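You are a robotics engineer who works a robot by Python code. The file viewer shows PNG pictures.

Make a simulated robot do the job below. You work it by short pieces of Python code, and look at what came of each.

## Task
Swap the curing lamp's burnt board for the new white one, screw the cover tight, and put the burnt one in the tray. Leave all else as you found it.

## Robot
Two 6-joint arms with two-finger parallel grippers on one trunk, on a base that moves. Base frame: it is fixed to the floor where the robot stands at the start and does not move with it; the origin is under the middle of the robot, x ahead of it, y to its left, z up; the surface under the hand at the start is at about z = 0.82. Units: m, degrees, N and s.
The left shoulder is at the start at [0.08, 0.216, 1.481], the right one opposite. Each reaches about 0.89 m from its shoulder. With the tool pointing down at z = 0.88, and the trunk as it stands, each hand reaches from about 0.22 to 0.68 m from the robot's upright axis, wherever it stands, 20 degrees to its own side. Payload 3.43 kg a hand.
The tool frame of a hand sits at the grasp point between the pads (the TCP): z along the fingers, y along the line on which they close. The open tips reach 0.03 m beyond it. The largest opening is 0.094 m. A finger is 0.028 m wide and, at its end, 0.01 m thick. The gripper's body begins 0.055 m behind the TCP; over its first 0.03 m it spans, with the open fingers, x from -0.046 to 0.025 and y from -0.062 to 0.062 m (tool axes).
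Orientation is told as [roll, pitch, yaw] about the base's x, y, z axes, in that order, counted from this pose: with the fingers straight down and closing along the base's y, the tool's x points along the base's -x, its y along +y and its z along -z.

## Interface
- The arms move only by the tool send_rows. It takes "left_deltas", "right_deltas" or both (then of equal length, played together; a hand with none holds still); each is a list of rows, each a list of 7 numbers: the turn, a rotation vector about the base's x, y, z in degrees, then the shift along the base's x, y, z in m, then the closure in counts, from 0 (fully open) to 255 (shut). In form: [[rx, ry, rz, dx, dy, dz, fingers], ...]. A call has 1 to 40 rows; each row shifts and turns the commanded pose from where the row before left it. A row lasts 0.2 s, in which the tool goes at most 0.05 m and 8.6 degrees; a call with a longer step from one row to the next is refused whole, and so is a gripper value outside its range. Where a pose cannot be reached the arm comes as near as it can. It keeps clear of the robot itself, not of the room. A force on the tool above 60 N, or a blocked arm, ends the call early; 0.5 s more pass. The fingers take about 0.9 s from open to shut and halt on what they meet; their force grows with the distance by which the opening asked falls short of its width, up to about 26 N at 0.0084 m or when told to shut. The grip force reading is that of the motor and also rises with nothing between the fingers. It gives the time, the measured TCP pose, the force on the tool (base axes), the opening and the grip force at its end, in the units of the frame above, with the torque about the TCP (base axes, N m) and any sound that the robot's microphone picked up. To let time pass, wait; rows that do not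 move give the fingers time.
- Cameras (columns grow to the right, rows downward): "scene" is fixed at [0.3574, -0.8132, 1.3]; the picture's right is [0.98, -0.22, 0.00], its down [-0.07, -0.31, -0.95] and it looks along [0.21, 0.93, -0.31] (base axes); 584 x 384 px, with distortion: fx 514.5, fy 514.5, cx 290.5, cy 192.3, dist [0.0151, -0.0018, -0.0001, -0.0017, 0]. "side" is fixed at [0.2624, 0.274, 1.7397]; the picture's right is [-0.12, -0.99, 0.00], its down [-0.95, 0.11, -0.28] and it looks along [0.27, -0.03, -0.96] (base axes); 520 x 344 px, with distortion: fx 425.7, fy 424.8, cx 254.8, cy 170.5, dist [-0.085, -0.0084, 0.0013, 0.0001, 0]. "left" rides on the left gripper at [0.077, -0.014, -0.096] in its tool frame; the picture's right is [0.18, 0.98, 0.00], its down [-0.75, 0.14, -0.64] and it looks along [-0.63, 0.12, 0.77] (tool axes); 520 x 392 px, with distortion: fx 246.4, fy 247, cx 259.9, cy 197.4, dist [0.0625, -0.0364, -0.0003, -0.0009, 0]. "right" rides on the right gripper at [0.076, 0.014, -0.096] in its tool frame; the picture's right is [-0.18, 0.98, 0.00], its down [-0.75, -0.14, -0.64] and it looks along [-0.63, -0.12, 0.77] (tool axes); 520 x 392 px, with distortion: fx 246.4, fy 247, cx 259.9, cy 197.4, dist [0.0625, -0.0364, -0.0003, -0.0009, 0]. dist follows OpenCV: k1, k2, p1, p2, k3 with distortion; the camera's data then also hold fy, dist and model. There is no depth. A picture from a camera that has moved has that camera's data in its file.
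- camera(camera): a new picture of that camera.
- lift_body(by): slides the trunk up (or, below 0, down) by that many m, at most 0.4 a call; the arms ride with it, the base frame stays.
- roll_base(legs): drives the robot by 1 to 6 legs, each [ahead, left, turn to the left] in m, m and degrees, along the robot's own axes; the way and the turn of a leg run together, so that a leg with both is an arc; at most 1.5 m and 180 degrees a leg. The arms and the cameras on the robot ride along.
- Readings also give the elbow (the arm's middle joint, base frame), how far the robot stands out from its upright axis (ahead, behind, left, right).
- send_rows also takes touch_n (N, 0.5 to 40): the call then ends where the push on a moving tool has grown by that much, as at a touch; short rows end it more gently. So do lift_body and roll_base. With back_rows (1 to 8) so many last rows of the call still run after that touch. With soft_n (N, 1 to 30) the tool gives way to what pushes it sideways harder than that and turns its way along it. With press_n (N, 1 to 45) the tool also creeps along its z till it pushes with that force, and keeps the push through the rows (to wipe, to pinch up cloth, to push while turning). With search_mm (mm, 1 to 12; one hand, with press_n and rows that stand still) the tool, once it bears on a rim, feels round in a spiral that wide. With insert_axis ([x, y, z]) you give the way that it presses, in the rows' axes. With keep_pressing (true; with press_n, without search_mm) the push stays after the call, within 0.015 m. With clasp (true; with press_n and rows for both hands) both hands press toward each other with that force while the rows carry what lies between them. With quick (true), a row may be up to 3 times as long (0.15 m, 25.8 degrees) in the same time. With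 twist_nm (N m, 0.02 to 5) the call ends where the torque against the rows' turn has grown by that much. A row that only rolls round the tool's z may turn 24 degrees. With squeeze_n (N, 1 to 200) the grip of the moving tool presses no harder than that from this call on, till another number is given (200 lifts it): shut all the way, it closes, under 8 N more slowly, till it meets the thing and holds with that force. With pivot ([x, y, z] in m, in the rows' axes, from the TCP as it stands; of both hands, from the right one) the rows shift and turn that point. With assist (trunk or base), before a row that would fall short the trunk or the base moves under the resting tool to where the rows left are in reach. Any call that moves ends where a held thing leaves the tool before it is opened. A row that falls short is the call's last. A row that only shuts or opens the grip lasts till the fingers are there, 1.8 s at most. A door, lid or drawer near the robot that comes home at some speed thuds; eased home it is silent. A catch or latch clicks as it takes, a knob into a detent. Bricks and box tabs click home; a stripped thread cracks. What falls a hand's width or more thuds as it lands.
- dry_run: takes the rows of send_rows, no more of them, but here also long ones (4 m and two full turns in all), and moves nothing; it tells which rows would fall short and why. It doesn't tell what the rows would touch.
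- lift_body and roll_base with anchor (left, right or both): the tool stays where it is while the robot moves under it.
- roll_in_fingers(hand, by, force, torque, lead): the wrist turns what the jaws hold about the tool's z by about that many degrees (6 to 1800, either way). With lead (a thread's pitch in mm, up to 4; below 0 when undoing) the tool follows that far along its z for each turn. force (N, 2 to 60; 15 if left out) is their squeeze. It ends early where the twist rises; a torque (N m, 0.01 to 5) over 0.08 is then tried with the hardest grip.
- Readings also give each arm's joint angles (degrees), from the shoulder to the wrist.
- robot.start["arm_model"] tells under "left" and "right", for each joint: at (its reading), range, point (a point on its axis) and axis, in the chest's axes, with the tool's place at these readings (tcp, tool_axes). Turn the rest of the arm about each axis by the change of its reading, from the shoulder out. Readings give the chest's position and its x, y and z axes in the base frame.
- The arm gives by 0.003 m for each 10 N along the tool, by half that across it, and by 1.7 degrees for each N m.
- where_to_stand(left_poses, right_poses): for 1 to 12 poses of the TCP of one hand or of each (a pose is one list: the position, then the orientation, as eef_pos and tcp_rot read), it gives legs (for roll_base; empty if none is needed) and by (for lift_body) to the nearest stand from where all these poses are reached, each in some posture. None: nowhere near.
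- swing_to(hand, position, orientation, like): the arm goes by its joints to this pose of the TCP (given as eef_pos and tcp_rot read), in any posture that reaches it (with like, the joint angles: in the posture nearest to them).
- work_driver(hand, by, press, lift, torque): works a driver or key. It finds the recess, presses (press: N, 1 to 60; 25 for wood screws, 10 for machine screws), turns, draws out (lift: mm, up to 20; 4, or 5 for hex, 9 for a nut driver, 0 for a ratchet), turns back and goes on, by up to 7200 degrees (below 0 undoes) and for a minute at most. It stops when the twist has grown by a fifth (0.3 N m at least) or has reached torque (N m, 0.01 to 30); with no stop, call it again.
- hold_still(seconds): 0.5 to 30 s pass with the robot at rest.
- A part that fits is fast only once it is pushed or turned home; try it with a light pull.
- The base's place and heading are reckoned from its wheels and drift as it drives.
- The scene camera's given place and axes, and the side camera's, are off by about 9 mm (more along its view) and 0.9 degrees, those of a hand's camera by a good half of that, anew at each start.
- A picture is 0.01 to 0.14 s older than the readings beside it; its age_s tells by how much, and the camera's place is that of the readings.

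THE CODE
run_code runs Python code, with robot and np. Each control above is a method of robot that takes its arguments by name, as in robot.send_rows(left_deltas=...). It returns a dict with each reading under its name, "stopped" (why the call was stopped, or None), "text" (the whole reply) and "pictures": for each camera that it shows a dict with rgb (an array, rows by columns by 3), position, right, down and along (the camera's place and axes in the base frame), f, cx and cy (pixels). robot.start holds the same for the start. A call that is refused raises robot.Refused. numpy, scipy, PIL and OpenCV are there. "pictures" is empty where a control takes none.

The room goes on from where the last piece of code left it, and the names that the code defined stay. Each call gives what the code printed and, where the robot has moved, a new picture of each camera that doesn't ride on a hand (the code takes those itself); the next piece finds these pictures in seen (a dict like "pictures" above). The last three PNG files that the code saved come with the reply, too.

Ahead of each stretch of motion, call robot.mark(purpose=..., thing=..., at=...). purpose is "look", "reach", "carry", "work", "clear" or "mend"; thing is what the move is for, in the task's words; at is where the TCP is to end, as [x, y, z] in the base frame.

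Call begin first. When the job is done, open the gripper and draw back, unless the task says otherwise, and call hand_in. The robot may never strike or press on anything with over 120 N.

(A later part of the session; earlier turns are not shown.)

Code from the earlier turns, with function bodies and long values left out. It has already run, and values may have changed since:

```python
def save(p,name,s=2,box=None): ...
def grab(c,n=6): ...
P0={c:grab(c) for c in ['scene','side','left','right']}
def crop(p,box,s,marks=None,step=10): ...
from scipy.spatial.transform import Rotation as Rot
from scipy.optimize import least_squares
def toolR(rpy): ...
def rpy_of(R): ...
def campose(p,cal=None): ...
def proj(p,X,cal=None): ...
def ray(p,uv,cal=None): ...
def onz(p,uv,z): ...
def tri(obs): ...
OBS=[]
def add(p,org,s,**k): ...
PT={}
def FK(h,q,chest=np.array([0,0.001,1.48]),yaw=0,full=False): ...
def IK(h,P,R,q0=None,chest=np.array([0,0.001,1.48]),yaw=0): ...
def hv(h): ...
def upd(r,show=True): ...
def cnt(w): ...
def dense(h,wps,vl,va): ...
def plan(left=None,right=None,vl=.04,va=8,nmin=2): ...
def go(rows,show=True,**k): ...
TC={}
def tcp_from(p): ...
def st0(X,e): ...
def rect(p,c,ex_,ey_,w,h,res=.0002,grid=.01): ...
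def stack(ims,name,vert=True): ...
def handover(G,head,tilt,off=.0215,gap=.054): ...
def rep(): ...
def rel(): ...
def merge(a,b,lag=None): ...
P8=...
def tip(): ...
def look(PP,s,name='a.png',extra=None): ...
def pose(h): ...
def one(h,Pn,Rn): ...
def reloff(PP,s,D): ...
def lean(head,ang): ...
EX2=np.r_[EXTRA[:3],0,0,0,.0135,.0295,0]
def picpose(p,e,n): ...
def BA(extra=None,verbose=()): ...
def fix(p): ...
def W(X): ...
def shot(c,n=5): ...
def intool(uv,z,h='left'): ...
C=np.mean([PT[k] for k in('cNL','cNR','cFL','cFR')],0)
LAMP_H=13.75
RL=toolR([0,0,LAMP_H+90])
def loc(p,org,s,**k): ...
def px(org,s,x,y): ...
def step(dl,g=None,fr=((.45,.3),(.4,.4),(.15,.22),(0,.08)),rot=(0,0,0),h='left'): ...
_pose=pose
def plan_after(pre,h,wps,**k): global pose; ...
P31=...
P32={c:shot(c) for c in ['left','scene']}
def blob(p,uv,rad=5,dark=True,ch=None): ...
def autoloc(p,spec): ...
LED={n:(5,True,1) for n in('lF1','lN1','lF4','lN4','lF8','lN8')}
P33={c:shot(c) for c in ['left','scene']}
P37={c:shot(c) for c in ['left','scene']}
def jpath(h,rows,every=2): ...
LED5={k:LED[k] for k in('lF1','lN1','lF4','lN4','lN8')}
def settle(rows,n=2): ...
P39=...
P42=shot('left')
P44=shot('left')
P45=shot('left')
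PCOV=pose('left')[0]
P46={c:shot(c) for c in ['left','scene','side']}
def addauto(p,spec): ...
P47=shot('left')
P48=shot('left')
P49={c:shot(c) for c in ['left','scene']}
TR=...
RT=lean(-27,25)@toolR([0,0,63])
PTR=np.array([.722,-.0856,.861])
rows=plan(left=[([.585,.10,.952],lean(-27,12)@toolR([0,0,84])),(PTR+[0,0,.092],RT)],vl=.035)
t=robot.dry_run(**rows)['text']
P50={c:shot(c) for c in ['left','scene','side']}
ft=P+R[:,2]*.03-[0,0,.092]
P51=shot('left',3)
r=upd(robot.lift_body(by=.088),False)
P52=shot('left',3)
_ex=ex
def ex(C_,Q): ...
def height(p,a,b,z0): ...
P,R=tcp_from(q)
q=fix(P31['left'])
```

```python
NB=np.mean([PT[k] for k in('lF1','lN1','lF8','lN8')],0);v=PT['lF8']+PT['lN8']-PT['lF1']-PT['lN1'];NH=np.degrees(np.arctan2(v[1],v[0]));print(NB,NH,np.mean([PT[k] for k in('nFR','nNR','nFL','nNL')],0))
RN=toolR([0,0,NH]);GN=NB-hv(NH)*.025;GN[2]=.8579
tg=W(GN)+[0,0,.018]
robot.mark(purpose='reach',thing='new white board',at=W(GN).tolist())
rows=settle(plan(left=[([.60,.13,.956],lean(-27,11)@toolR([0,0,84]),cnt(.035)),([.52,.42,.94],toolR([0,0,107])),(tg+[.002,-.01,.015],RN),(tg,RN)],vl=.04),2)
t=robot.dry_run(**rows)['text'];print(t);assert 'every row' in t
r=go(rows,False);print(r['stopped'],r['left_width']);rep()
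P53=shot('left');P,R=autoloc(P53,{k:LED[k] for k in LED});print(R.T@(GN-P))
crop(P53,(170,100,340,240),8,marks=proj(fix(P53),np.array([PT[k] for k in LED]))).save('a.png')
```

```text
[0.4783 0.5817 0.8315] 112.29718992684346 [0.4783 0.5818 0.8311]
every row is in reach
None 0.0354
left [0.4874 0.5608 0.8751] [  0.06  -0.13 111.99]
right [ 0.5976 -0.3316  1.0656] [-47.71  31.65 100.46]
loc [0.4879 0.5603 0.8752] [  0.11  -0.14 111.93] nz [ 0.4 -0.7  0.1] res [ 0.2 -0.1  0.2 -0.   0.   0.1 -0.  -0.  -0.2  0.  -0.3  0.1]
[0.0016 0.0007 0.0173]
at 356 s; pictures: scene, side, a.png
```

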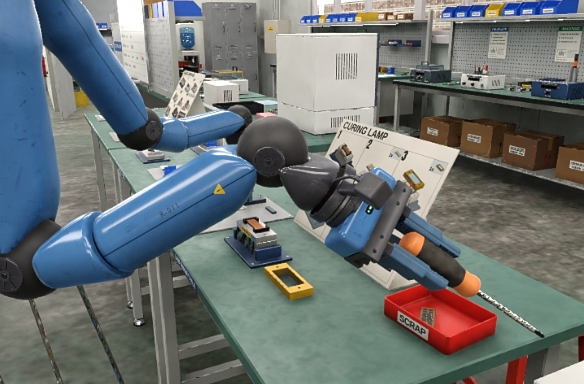

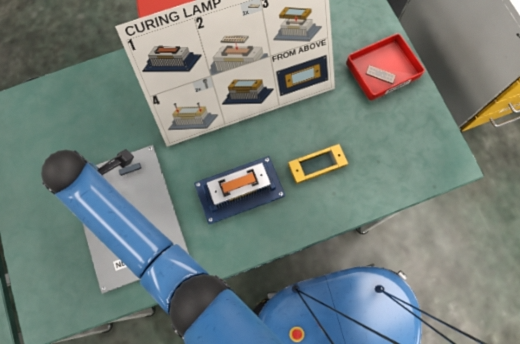

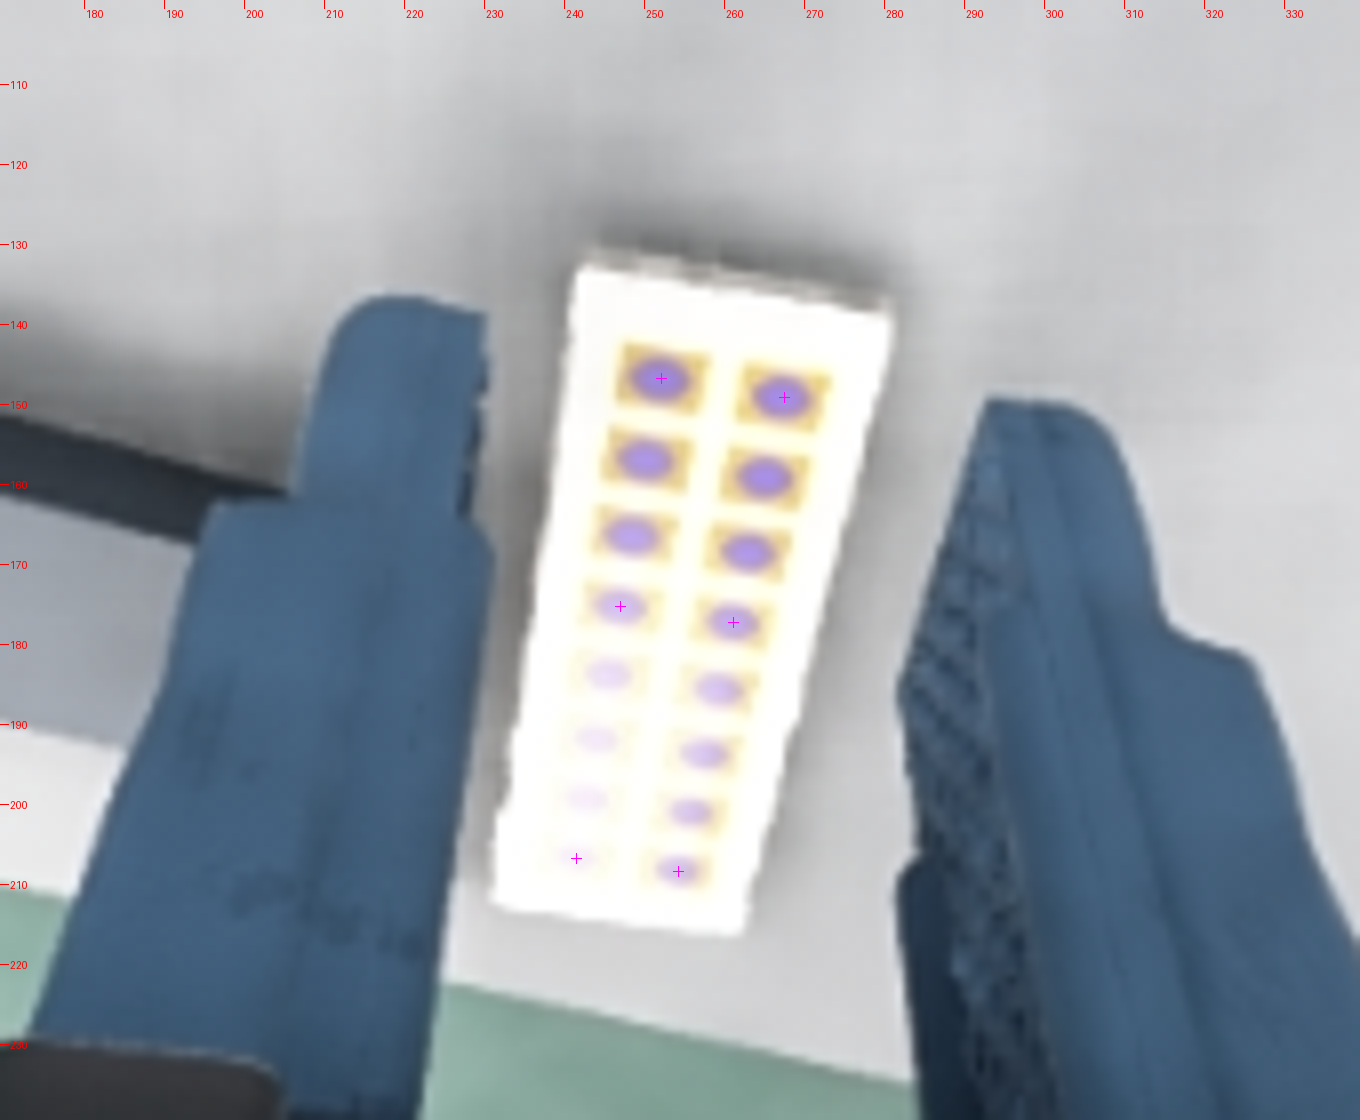

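```python
r=go(settle(step(GN-P,fr=((.5,.25),(.4,.3),(.1,.25),(0,.12),(0,.08)),rot=(0,0,.3)),1),False,touch_n=2.5);print(r['stopped'],r['left_force'])
LED4={k:(6,True,1) for k in('lF1','lN1','lF4','lN4','lN8')}
P54=shot('left');P,R=autoloc(P54,LED4);print(R.T@(GN-P))
crop(P54,(170,110,340,250),8,marks=proj(fix(P54),np.array([PT[k] for k in LED]))).save('a.png')
```

```text
None [0.1, -0.3, -0.3]
loc [0.4884 0.557  0.8578] [  0.05  -0.23 112.37] nz [ 0.2  0.7 -0.1] res [ 0.2  0.2 -0.1  0.  -0.  -0.1 -0.2 -0.1  0.1  0. ]
[-0.0017 -0.0001 -0.0001]
at 357 s; pictures: scene, side, a.png
```

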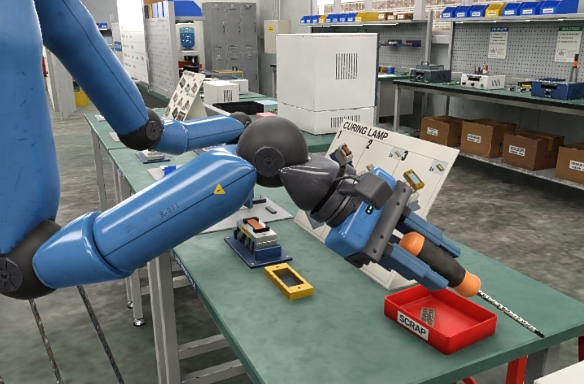

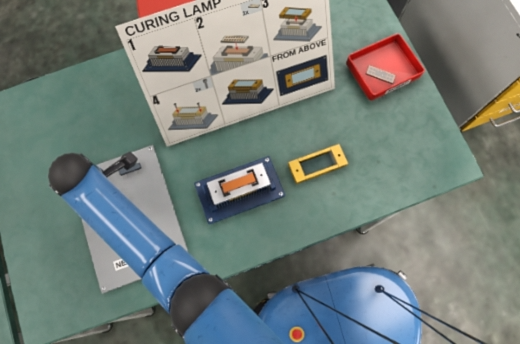

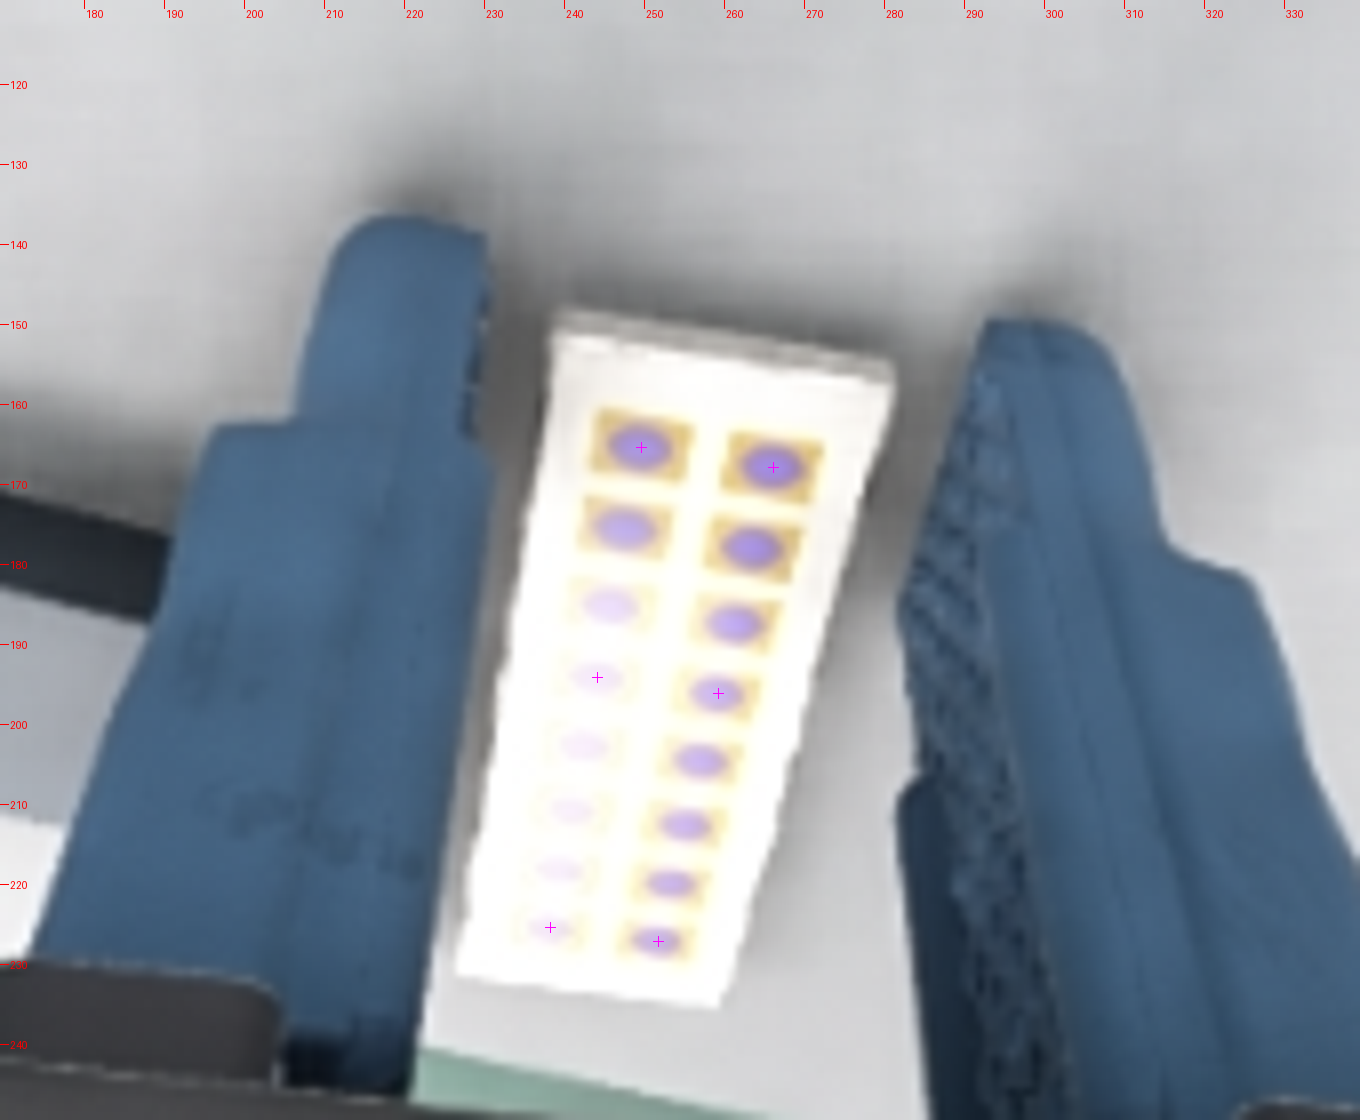

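```python
r=go({'left_deltas':[[0,0,0,0,0,0,255]]},False,squeeze_n=14);print(r['stopped'],r['left_force'],r['left_width'],r['left_gripper_force'])
P55=shot('left')
assert .022<r['left_width']<.028
robot.mark(purpose='carry',thing='new white board',at=[.4965,.2543,.917])
r=go({'left_deltas':[[0,0,0,0,0,z,255] for z in(.003,.007,.01,.01)]},False);print(r['stopped'],r['left_force'],r['left_width'])
P56={c:shot(c) for c in ['left','scene']}
stack([crop(p,(200,120,320,250),6) for p in (P55,P56['left'])],'a.png',False)
```

```text
None [-1.4, -0.5, 1.1] 0.0253 13.1
None [-1.3, 0.4, -1.4] 0.0251
at 360 s; pictures: scene, side, a.png
```

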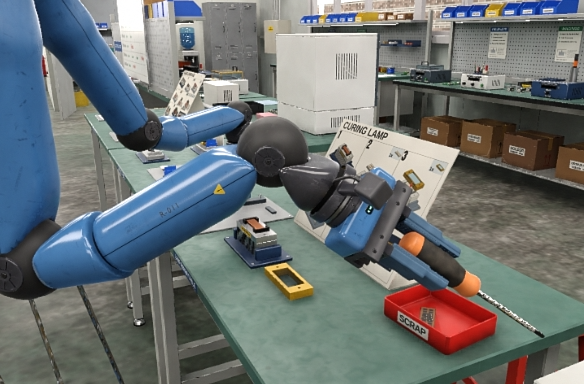

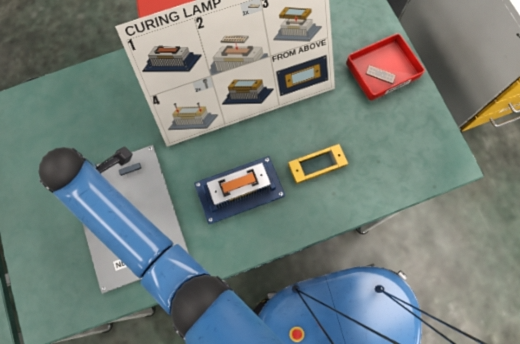

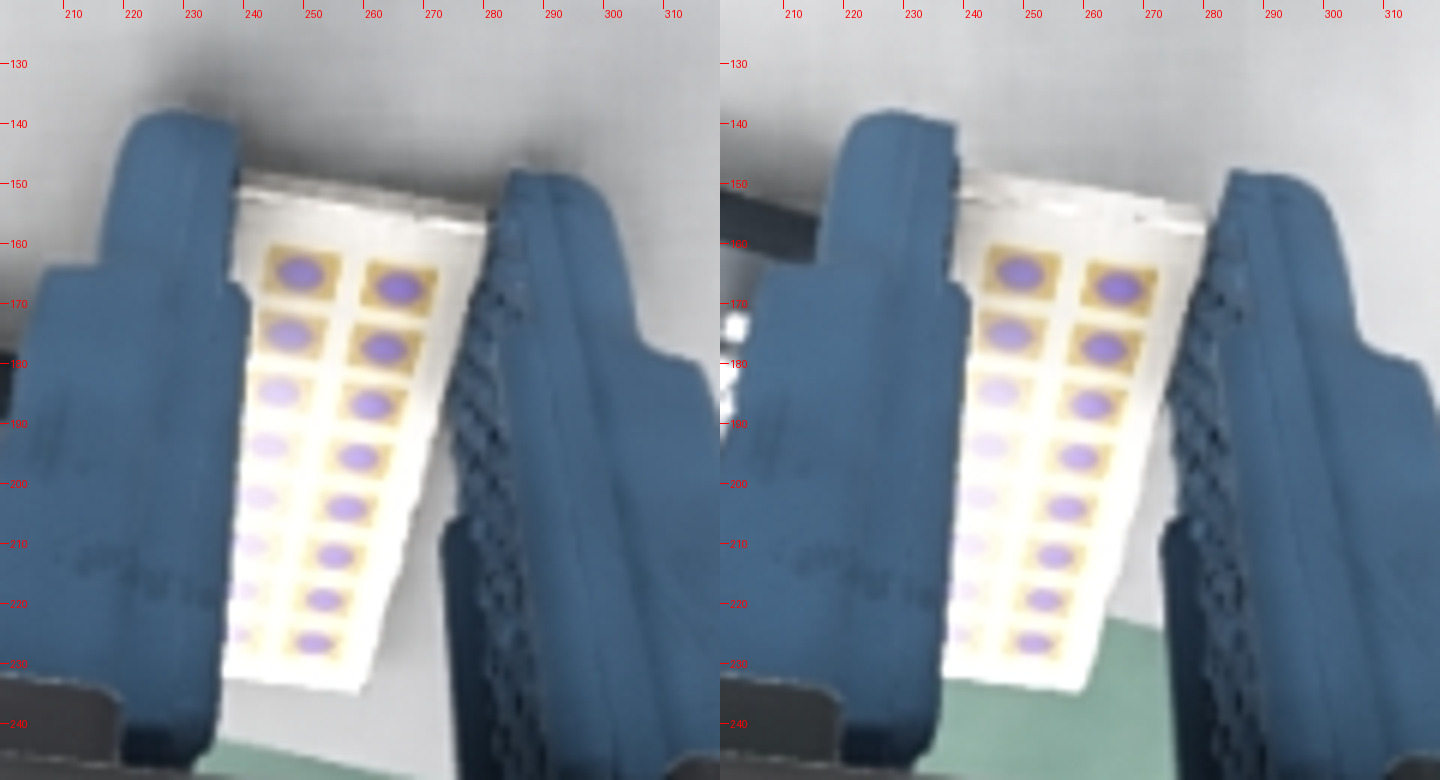

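```python
P,R=autoloc(P55,{k:(6,True,1) for k in('lF1','lN1','lN4','lN8')})
BT=R.T@(np.r_[NB[:2],.8311]-P);BD=R.T@hv(NH);print(BT,BD)
SEAT=np.r_[((PT['tR']+PT['tL'])/2)[:2],.8885]+[0,.0001,0]
tgm=SEAT-RL@BT;print(tgm)
tg=W(tgm)+[0,0,.0085];P,R=pose('left')
rows=settle(plan(left=[([.49,.46,.935],toolR([0,0,109])),(tg+[-.003,.03,.016],RL),(tg,RL)],vl=.03),3)
t=robot.dry_run(**rows)['text'];print(t);assert 'every row' in t
r=go(rows,False);print(r['stopped'],r['left_width']);rep()
LAMPR={'bFR':(9,False,0),'bNR':(9,False,0),'tR':(7,True,None)}
P57={c:shot(c) for c in ['left','scene']};P,R=autoloc(P57['left'],LAMPR);print(R.T@(SEAT-P)-BT)
crop(P57['left'],(180,20,350,250),6,marks=proj(fix(P57['left']),np.array([PT[k] for k in('bFR','bNR','tR','tL','aFR','aNR','aNL')]))).save('a.png')
crop(P57['scene'],(225,195,285,245),16).save('b.png')
```

```text
loc [0.4889 0.5565 0.8594] [  0.08  -0.32 112.36] nz [ 0.7 -0.1  0.9] res [ 0.8 -0.  -0.5 -0.2 -0.4 -0.5 -0.1  0.9]
[-0.0272  0.0001  0.0285] [-1.     -0.0011  0.0055]
[0.4968 0.2536 0.917 ]
every row is in reach
None 0.0251
left [0.4955 0.2512 0.9269] [  0.37   0.03 103.95]
right [ 0.5976 -0.3318  1.0655] [-47.71  31.64 100.46]
loc [0.4958 0.2504 0.9273] [  0.36  -0.07 103.88] nz [ 0.3 -0.4  0.3] res [-0.3  0.1  0.3  0.4  0.  -0.4]
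[-0.0029 -0.002   0.0103]
at 363 s; pictures: scene, side, a.png, b.png
```

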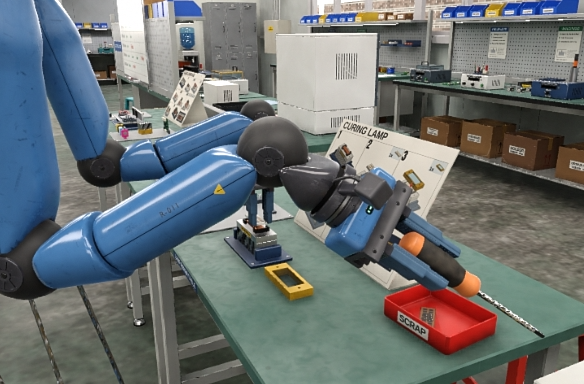

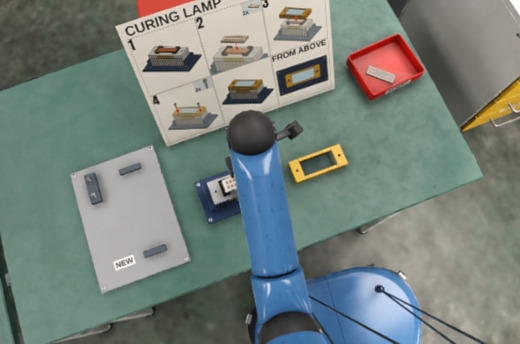

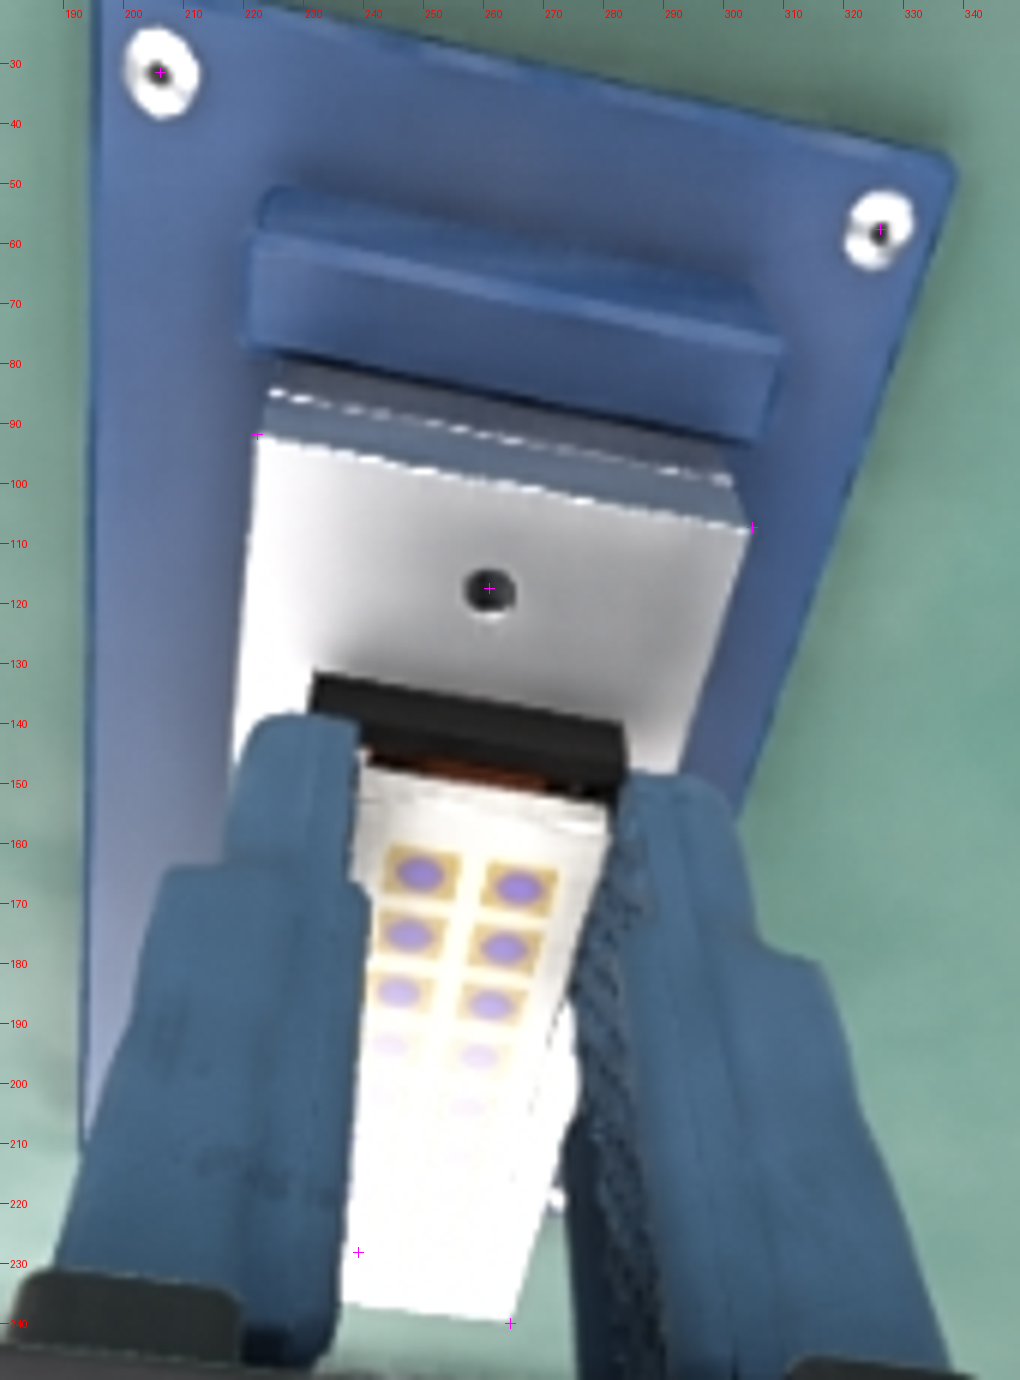

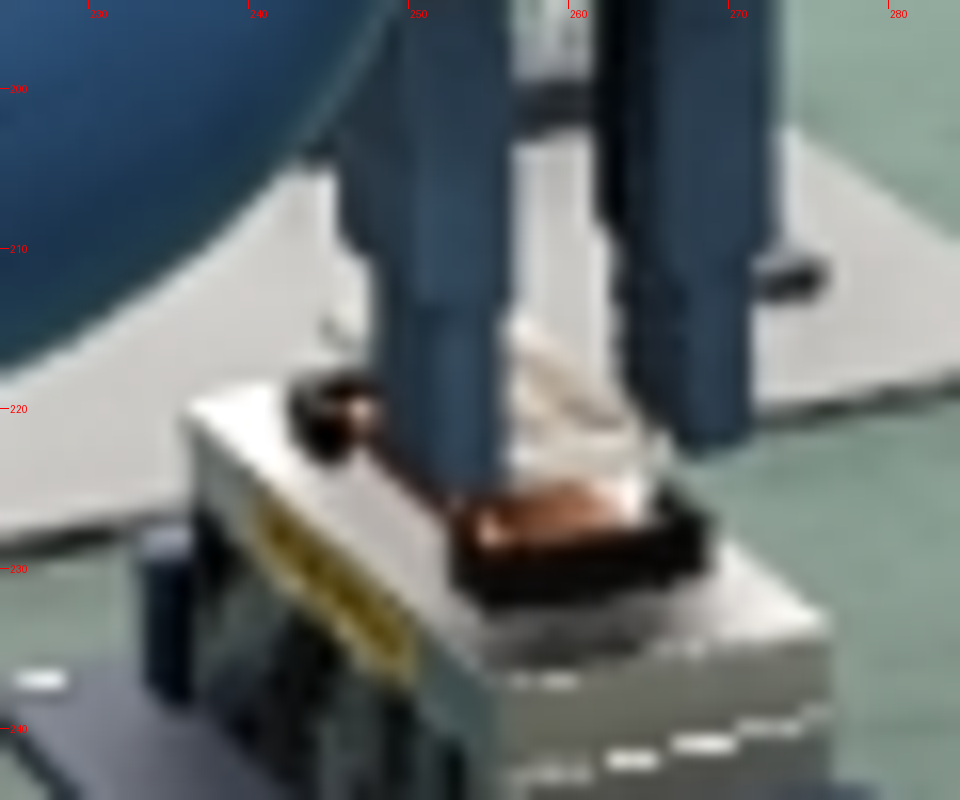

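```python
def purple(p):
    a=p['rgb'].astype(float);q=dict(p);q['rgb']=(a[...,2]-a[...,1])[...,None];return q
pitch=np.linalg.norm(v)/14;hw=(np.linalg.norm(PT['lF1']-PT['lN1'])+np.linalg.norm(PT['lF8']-PT['lN8']))/4;print(pitch,hw)
def board_in_tool(p,idx,x0=(-.0267,0,.0267,0,0,0),rad=4):
    L=np.array([[(3.5-i)*pitch,s*hw,-.0004] for i,s in idx]);x0=np.array(x0,float)
    m=lambda x:proj(TC['left'],Rot.from_rotvec(x[3:]).apply(L)+x[:3])
    uv=np.array([blob(purple(p),u,rad,False,0) for u in m(x0)])
    q=least_squares(lambda x:np.r_[((m(x)-uv)/.15).ravel(),(x[3:5]-x0[3:5])/np.radians(.3),(x[2]-x0[2])/.001],x0,x_scale=.001)
    print('board',q.x[:3]*1000,np.degrees(q.x[3:]).round(2),'res',np.abs(q.fun[:-3]*.15).max().round(2));return q.x
idx=[(i,1) for i in range(8)]+[(i,-1) for i in range(4)]
xs=[board_in_tool(p,idx) for p in (P54,P55,P56['left'])]
board_in_tool(P57['left'],[(i,s) for i in range(3) for s in(1,-1)])
P,R=loc(P57['left'],(180,20),6,bFR=(162,73),bNR=(879,231),tR=(489,593),aFR=(258,434),aNR=(751,529),aNL=(510,1322))
BT=xs[2][:3];print(R.T@(SEAT-P)-BT)
```

```text
0.00763509325980345 0.005096644095861895
board [-27.0198  -0.2249  27.2988] [0.11 0.15 0.18] res 0.15
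board [-27.0155  -0.139   27.672 ] [0.16 0.16 0.07] res 0.24
board [-27.0547  -0.1296  27.7265] [0.13 0.14 0.07] res 0.25
board [-26.7779  -0.1435  27.201 ] [ 0.06 -0.06 -0.03] res 0.08
loc [0.4958 0.2502 0.9276] [  0.34  -0.08 103.92] nz [ 0.3 -0.6  0.5] res [-0.2  0.1  0.1  0.   0.  -0.6 -0.   0.3  0.1 -0.  -0.1  0.2]
[-0.0032 -0.0018  0.0114]
at 363 s; pictures: none, as the robot has not moved
```

```python
BT=np.array([-.027,-.0001,.0275]);tgm=SEAT-RL@BT
cmd=tcp_from(fix(P54))[0]+[0,0,.03]+np.array(rows['left_deltas'])[:,3:6].sum(0);print('cmd',cmd,'meas',P,'target',tgm)
est=.65*cmd+.35*P
dl=np.r_[tgm[:2],.922]-est;print(dl)
r=go(settle(step(dl,rot=Rot.from_matrix(RL@R.T).as_rotvec(degrees=True)*.5),2),False)
LAMPR={'bFR':(9,False,0),'bNR':(9,False,0),'tR':(6,True,None)}
P58={c:shot(c) for c in ['left','scene']};P,R=autoloc(P58['left'],LAMPR);e=R.T@(SEAT-P)-BT;print(e)
crop(P58['left'],(200,80,330,200),10,marks=proj(fix(P58['left']),np.array([PT[k] for k in('tR','aFR','aNR')]))).save('a.png')
```

```text
cmd [0.4971 0.2519 0.9264] meas [0.4958 0.2502 0.9276] target [0.4965 0.2538 0.916 ]
[-0.0001  0.0025 -0.0048]
loc [0.496  0.2541 0.9228] [ -0.04   0.13 103.76] nz [-0.   0.4 -0.1] res [-0.5  0.4  0.4  0.4  0.1 -0.7]
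[ 0.0003 -0.0004  0.0067]
at 365 s; pictures: scene, side, a.png
```

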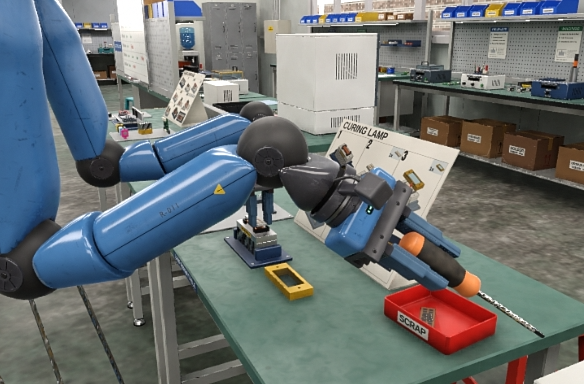

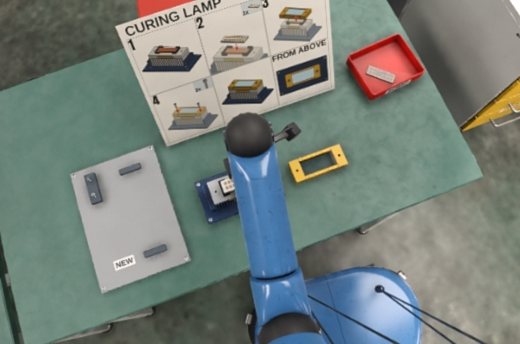

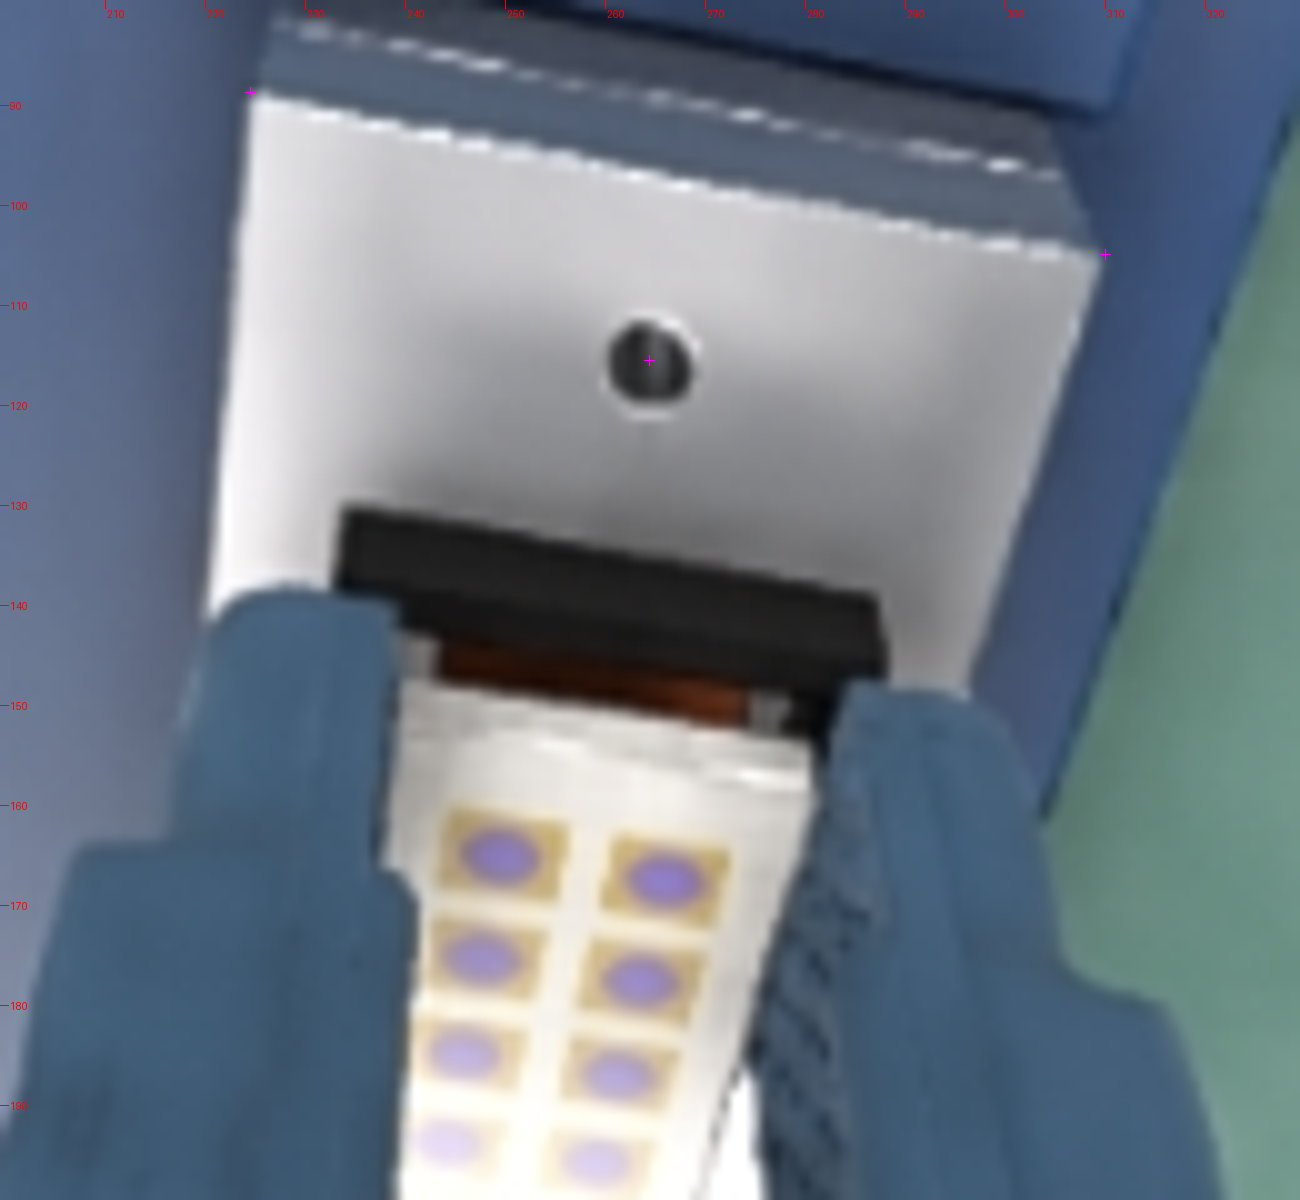

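```python
a=onz(fix(P58['left']),(259.5,146.0),.887);b=intool((259.5,150.3),.0325);print('bracket inner',(a-SEAT)@hv(LAMP_H+90),R.T@(a-P),'board end',b)
d=R@np.r_[e[:2],0]*.7
r=go({'left_deltas':[[0,0,0,d[0],d[1],-.0007,255]]+[[0,0,0,0,0,-.0007,255]]*11},False,touch_n=2);print(r['stopped'],r['left_force'],r['left_torque'],r['left_width'])
P59={c:shot(c) for c in ['left','scene']};P,R=autoloc(P59['left'],LAMPR);e=R.T@(SEAT-P)-BT;print(e)
board_in_tool(P59['left'],[(i,s) for i in range(3) for s in(1,-1)])
crop(P59['left'],(200,100,330,250),8).save('a.png')
crop(P59['scene'],(225,195,285,245),16).save('b.png')
```

```text
bracket inner -0.03559930488119624 [ 0.0089 -0.0007  0.0358] board end [ 0.0078 -0.0005  0.0325]
stopped in row 9 (left hand): the force on the tool changed by as much as was asked; the commanded pose now lies on the row's line, as far along as the tool got [0.7, 0.0, 0.2] [0.03, 0.02, -0.01] 0.0251
loc [0.4962 0.2548 0.9179] [ -0.05   0.19 103.85] nz [ 0.  -0.3 -0.3] res [-0.4  0.2  0.4  0.6 -0.  -0.7]
[ 0.0009 -0.0001  0.0018]
board [-26.7902  -0.1372  27.2289] [ 0.05 -0.05 -0.04] res 0.09
at 367 s; pictures: scene, side, a.png, b.png
```

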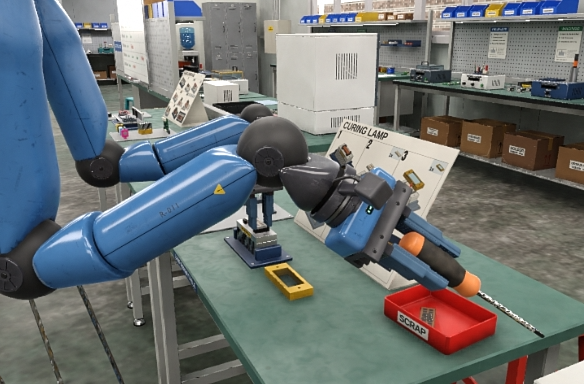

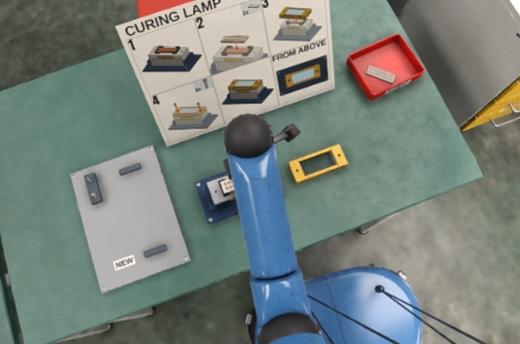

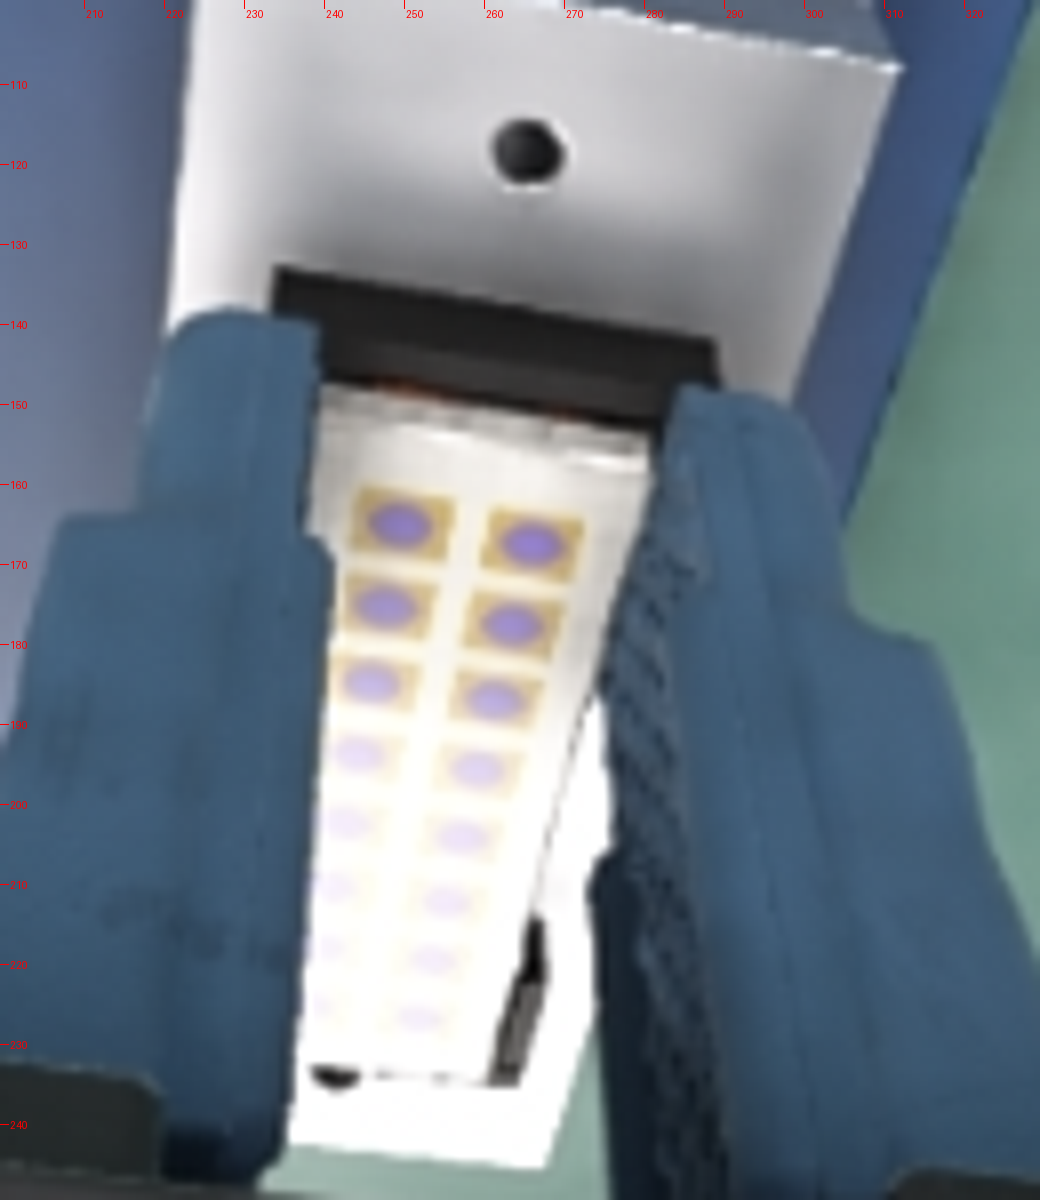

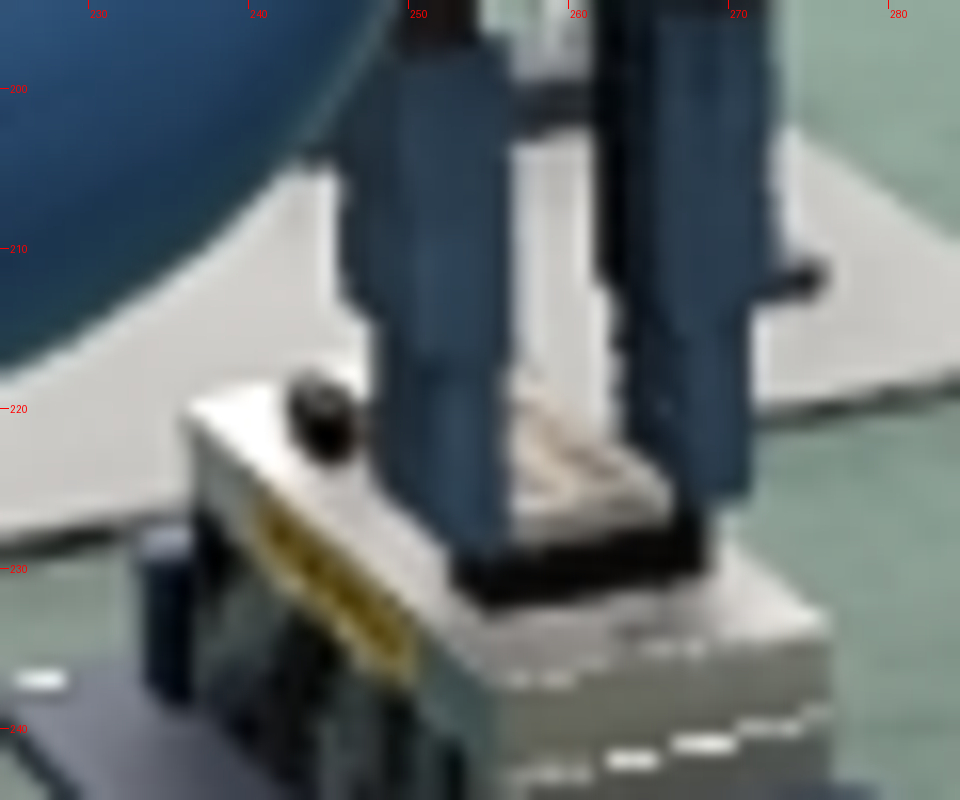

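```python
d=R@np.array([.0004,0,-.0001])
robot.mark(purpose='clear',thing='new white board',at=[.4965,.2545,.94])
r=go({'left_deltas':[[0,0,0,*d,255],[0,0,0,0,0,0,round(cnt(.038))]]},False);print(r['stopped'],r['left_force'],r['left_width'],r['text'][-150:])
P60={c:shot(c) for c in ['left','scene']};P,R=autoloc(P60['left'],LAMPR)
x0=np.r_[R.T@(SEAT-P),0,0,0];print(x0)
x=board_in_tool(P60['left'],[(i,s) for i in range(4) for s in(1,-1)]+[(i,1) for i in range(4,8)],x0);print(P+R@x[:3]-SEAT)
crop(P60['left'],(200,100,330,250),8,marks=proj(fix(P60['left']),np.array([PT[k] for k in('oFR','oNR','oFL','oNL')]))).save('a.png')
stack([crop(P60['scene'],(230,205,280,245),16),crop(P46['scene'],(230,205,280,245),16)],'b.png',False)
```

```text
None [-0.1, 0.2, -0.2] 0.0381 81, 0.326, 0.459]
chest position: [0.0598, -0.0015, 1.4162]
chest axes: [[0.9906, 0.1368, -0.0002], [-0.1368, 0.9906, 0.0001], [0.0002, -0.0001, 1.0]]
loc [0.4962 0.2546 0.9176] [ -0.09   0.16 103.87] nz [-0.2 -0.5 -0.3] res [-0.5  0.3  0.3  0.5  0.2 -0.7]
[-0.0263 -0.0002  0.0291  0.      0.      0.    ]
board [-26.9595  -0.0713  29.1981] [-0.02  0.06  0.04] res 0.13
[-0.0003  0.0006 -0.0001]
at 368 s; pictures: scene, side, a.png, b.png
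```

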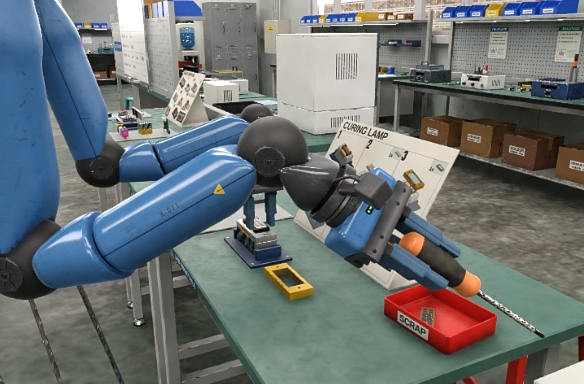

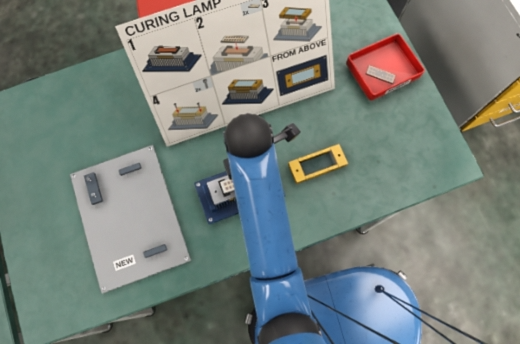

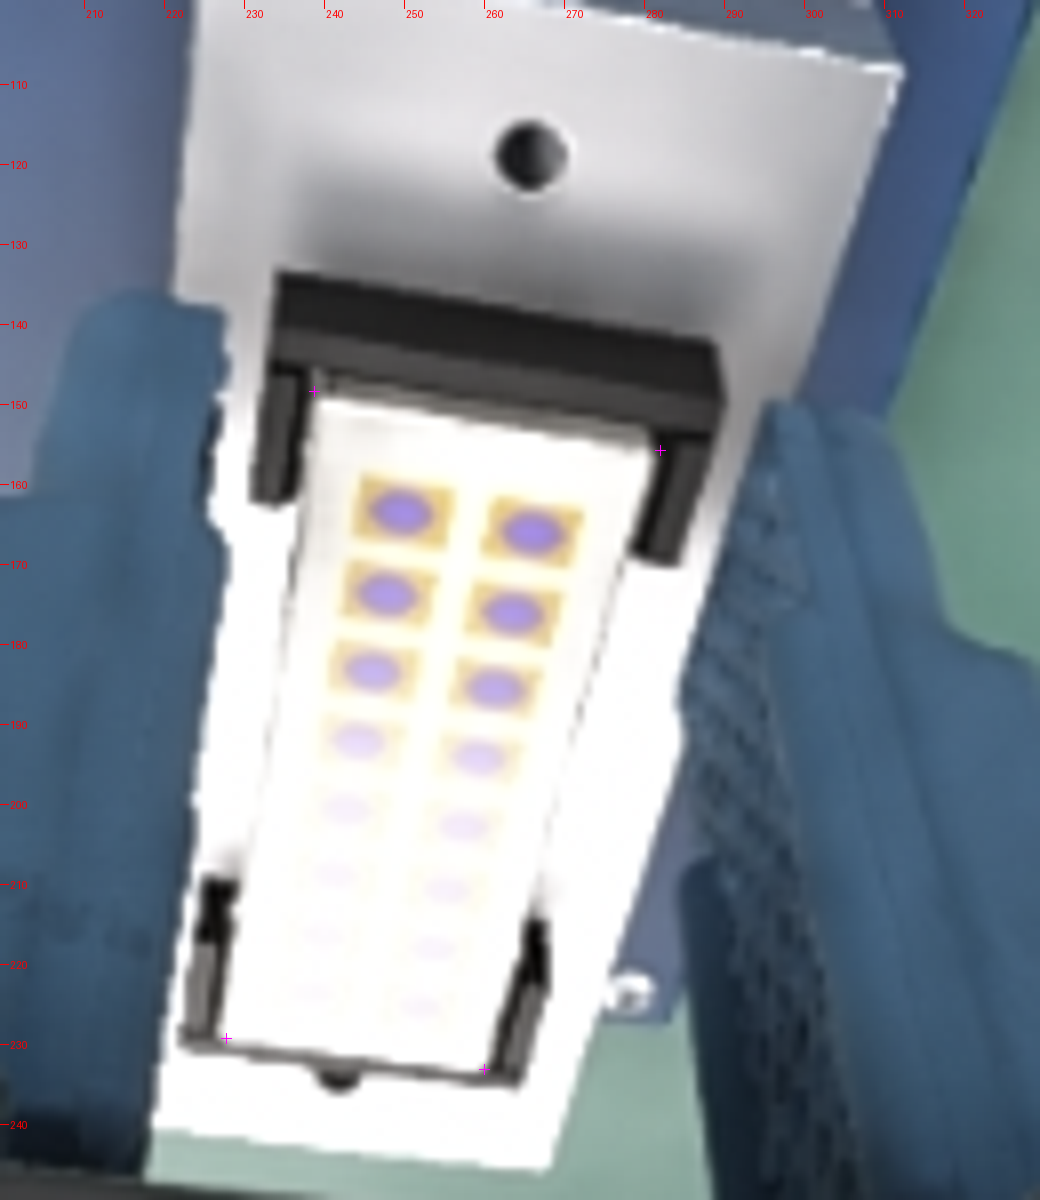

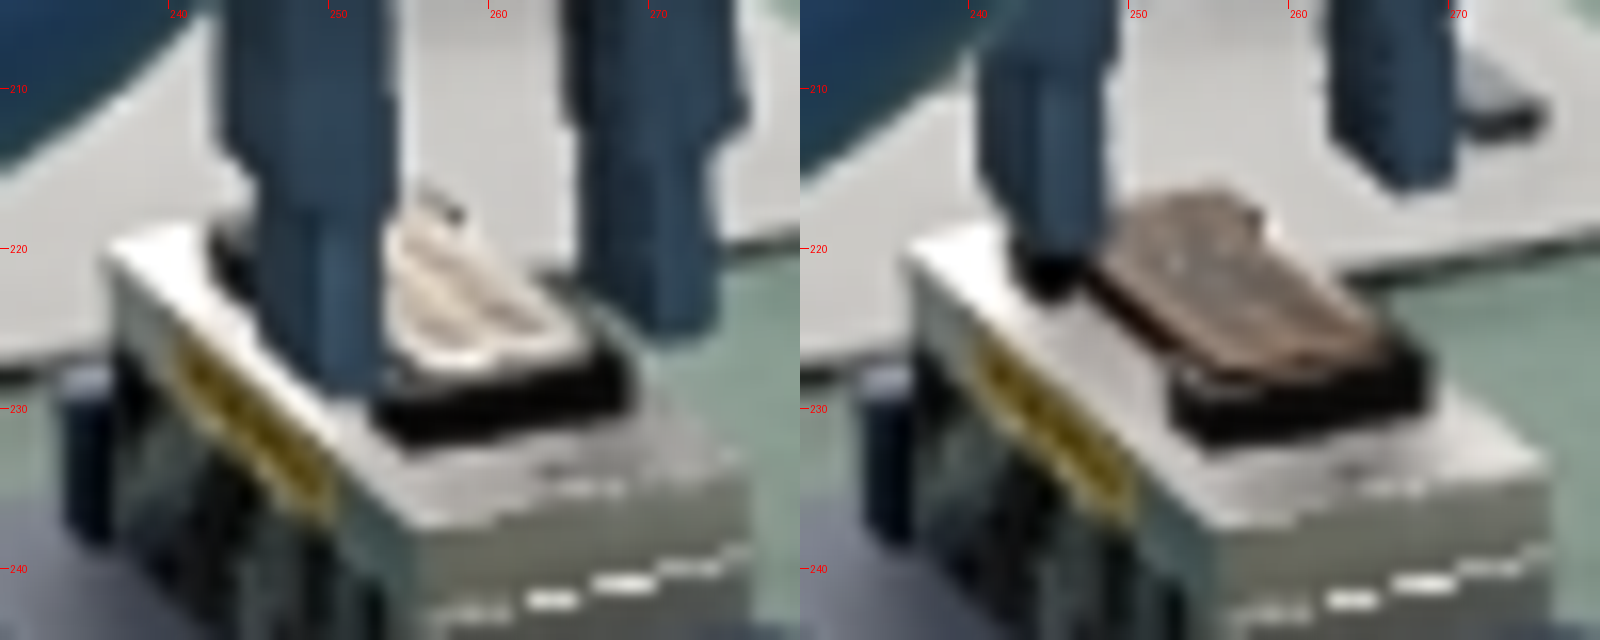

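```python
for i in range(8):
    for s,n in((1,'N'),(-1,'F')): PT['m%s%d'%(n,i+1)]=P+R@(Rot.from_rotvec(x[3:]).apply([(3.5-i)*pitch,s*hw,-.0004])+x[:3])
CMD=P.copy()   # best guess of the commanded place, model frame
def plan_from(Pm,wps,h='left',**k):
    global pose
    R_=_pose(h)[1];pose=lambda hh:(W(Pm),R_)
    try: return plan(**{h:wps},**k)
    finally: pose=_pose
def Wi(X): return st0(np.array(X)-np.r_[EX2[3:5],0],[0,0,-EX2[5]])
robot.mark(purpose='reach',thing='cover',at=PCOV.tolist())
rows=settle(plan_from(CMD,[(W(CMD)+[0,-.003,.015],RL),([.515,.16,.93],RL,cnt(.068)),(PCOV+[0,0.001,.03],RL),(PCOV,RL)],vl=.025),1)
t=robot.dry_run(**rows)['text'];print(t);assert 'every row' in t
r=go(rows,False);print(r['stopped'],r['left_force'],r['left_width']);rep();print(PCOV)
P61=shot('left')
def cover_in_tool(p,x0=(0,0,.0176,0)):
    L=np.array([[.051,0,0],[-.051,0,0]]);x0=np.array(x0,float)
    m=lambda x:proj(TC['left'],Rot.from_rotvec([0,0,x[3]]).apply(L)+x[:3])
    uv=np.array([blob(p,u,rd,True,0) for u,rd in zip(m(x0),(10,7))])
    q=least_squares(lambda x:((m(x)-uv)/.15).ravel(),x0,x_scale=.001);print('cover',uv.round(1).ravel(),q.x[:3]*1000,np.degrees(q.x[3]).round(2));return q.x
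for p in (P42,P44,P45,P61): cover_in_tool(p)
stack([crop(p,(160,0,380,260),3) for p in (P45,P61)],'a.png',False)
```

```text
every row is in reach
None [0.2, -0.2, -1.0] 0.0684
left [0.527  0.0993 0.8529] [  0.17  -0.27 103.93]
right [ 0.5976 -0.3319  1.0655] [-47.71  31.64 100.46]
[0.5272 0.0992 0.8526]
cover [278.1  82.3 245.2 234.1] [-0.1445 -0.1631 17.1194] -0.1
cover [278.1  82.2 245.1 234.1] [-0.108  -0.203  17.0185] -0.07
cover [278.3  82.4 245.4 234.4] [-0.0904 -0.0707 16.7429] -0.12
cover [278.   82.8 244.5 233.9] [-0.4246 -0.3848 17.4145] 0.2
at 370 s; pictures: scene, side, a.png
```

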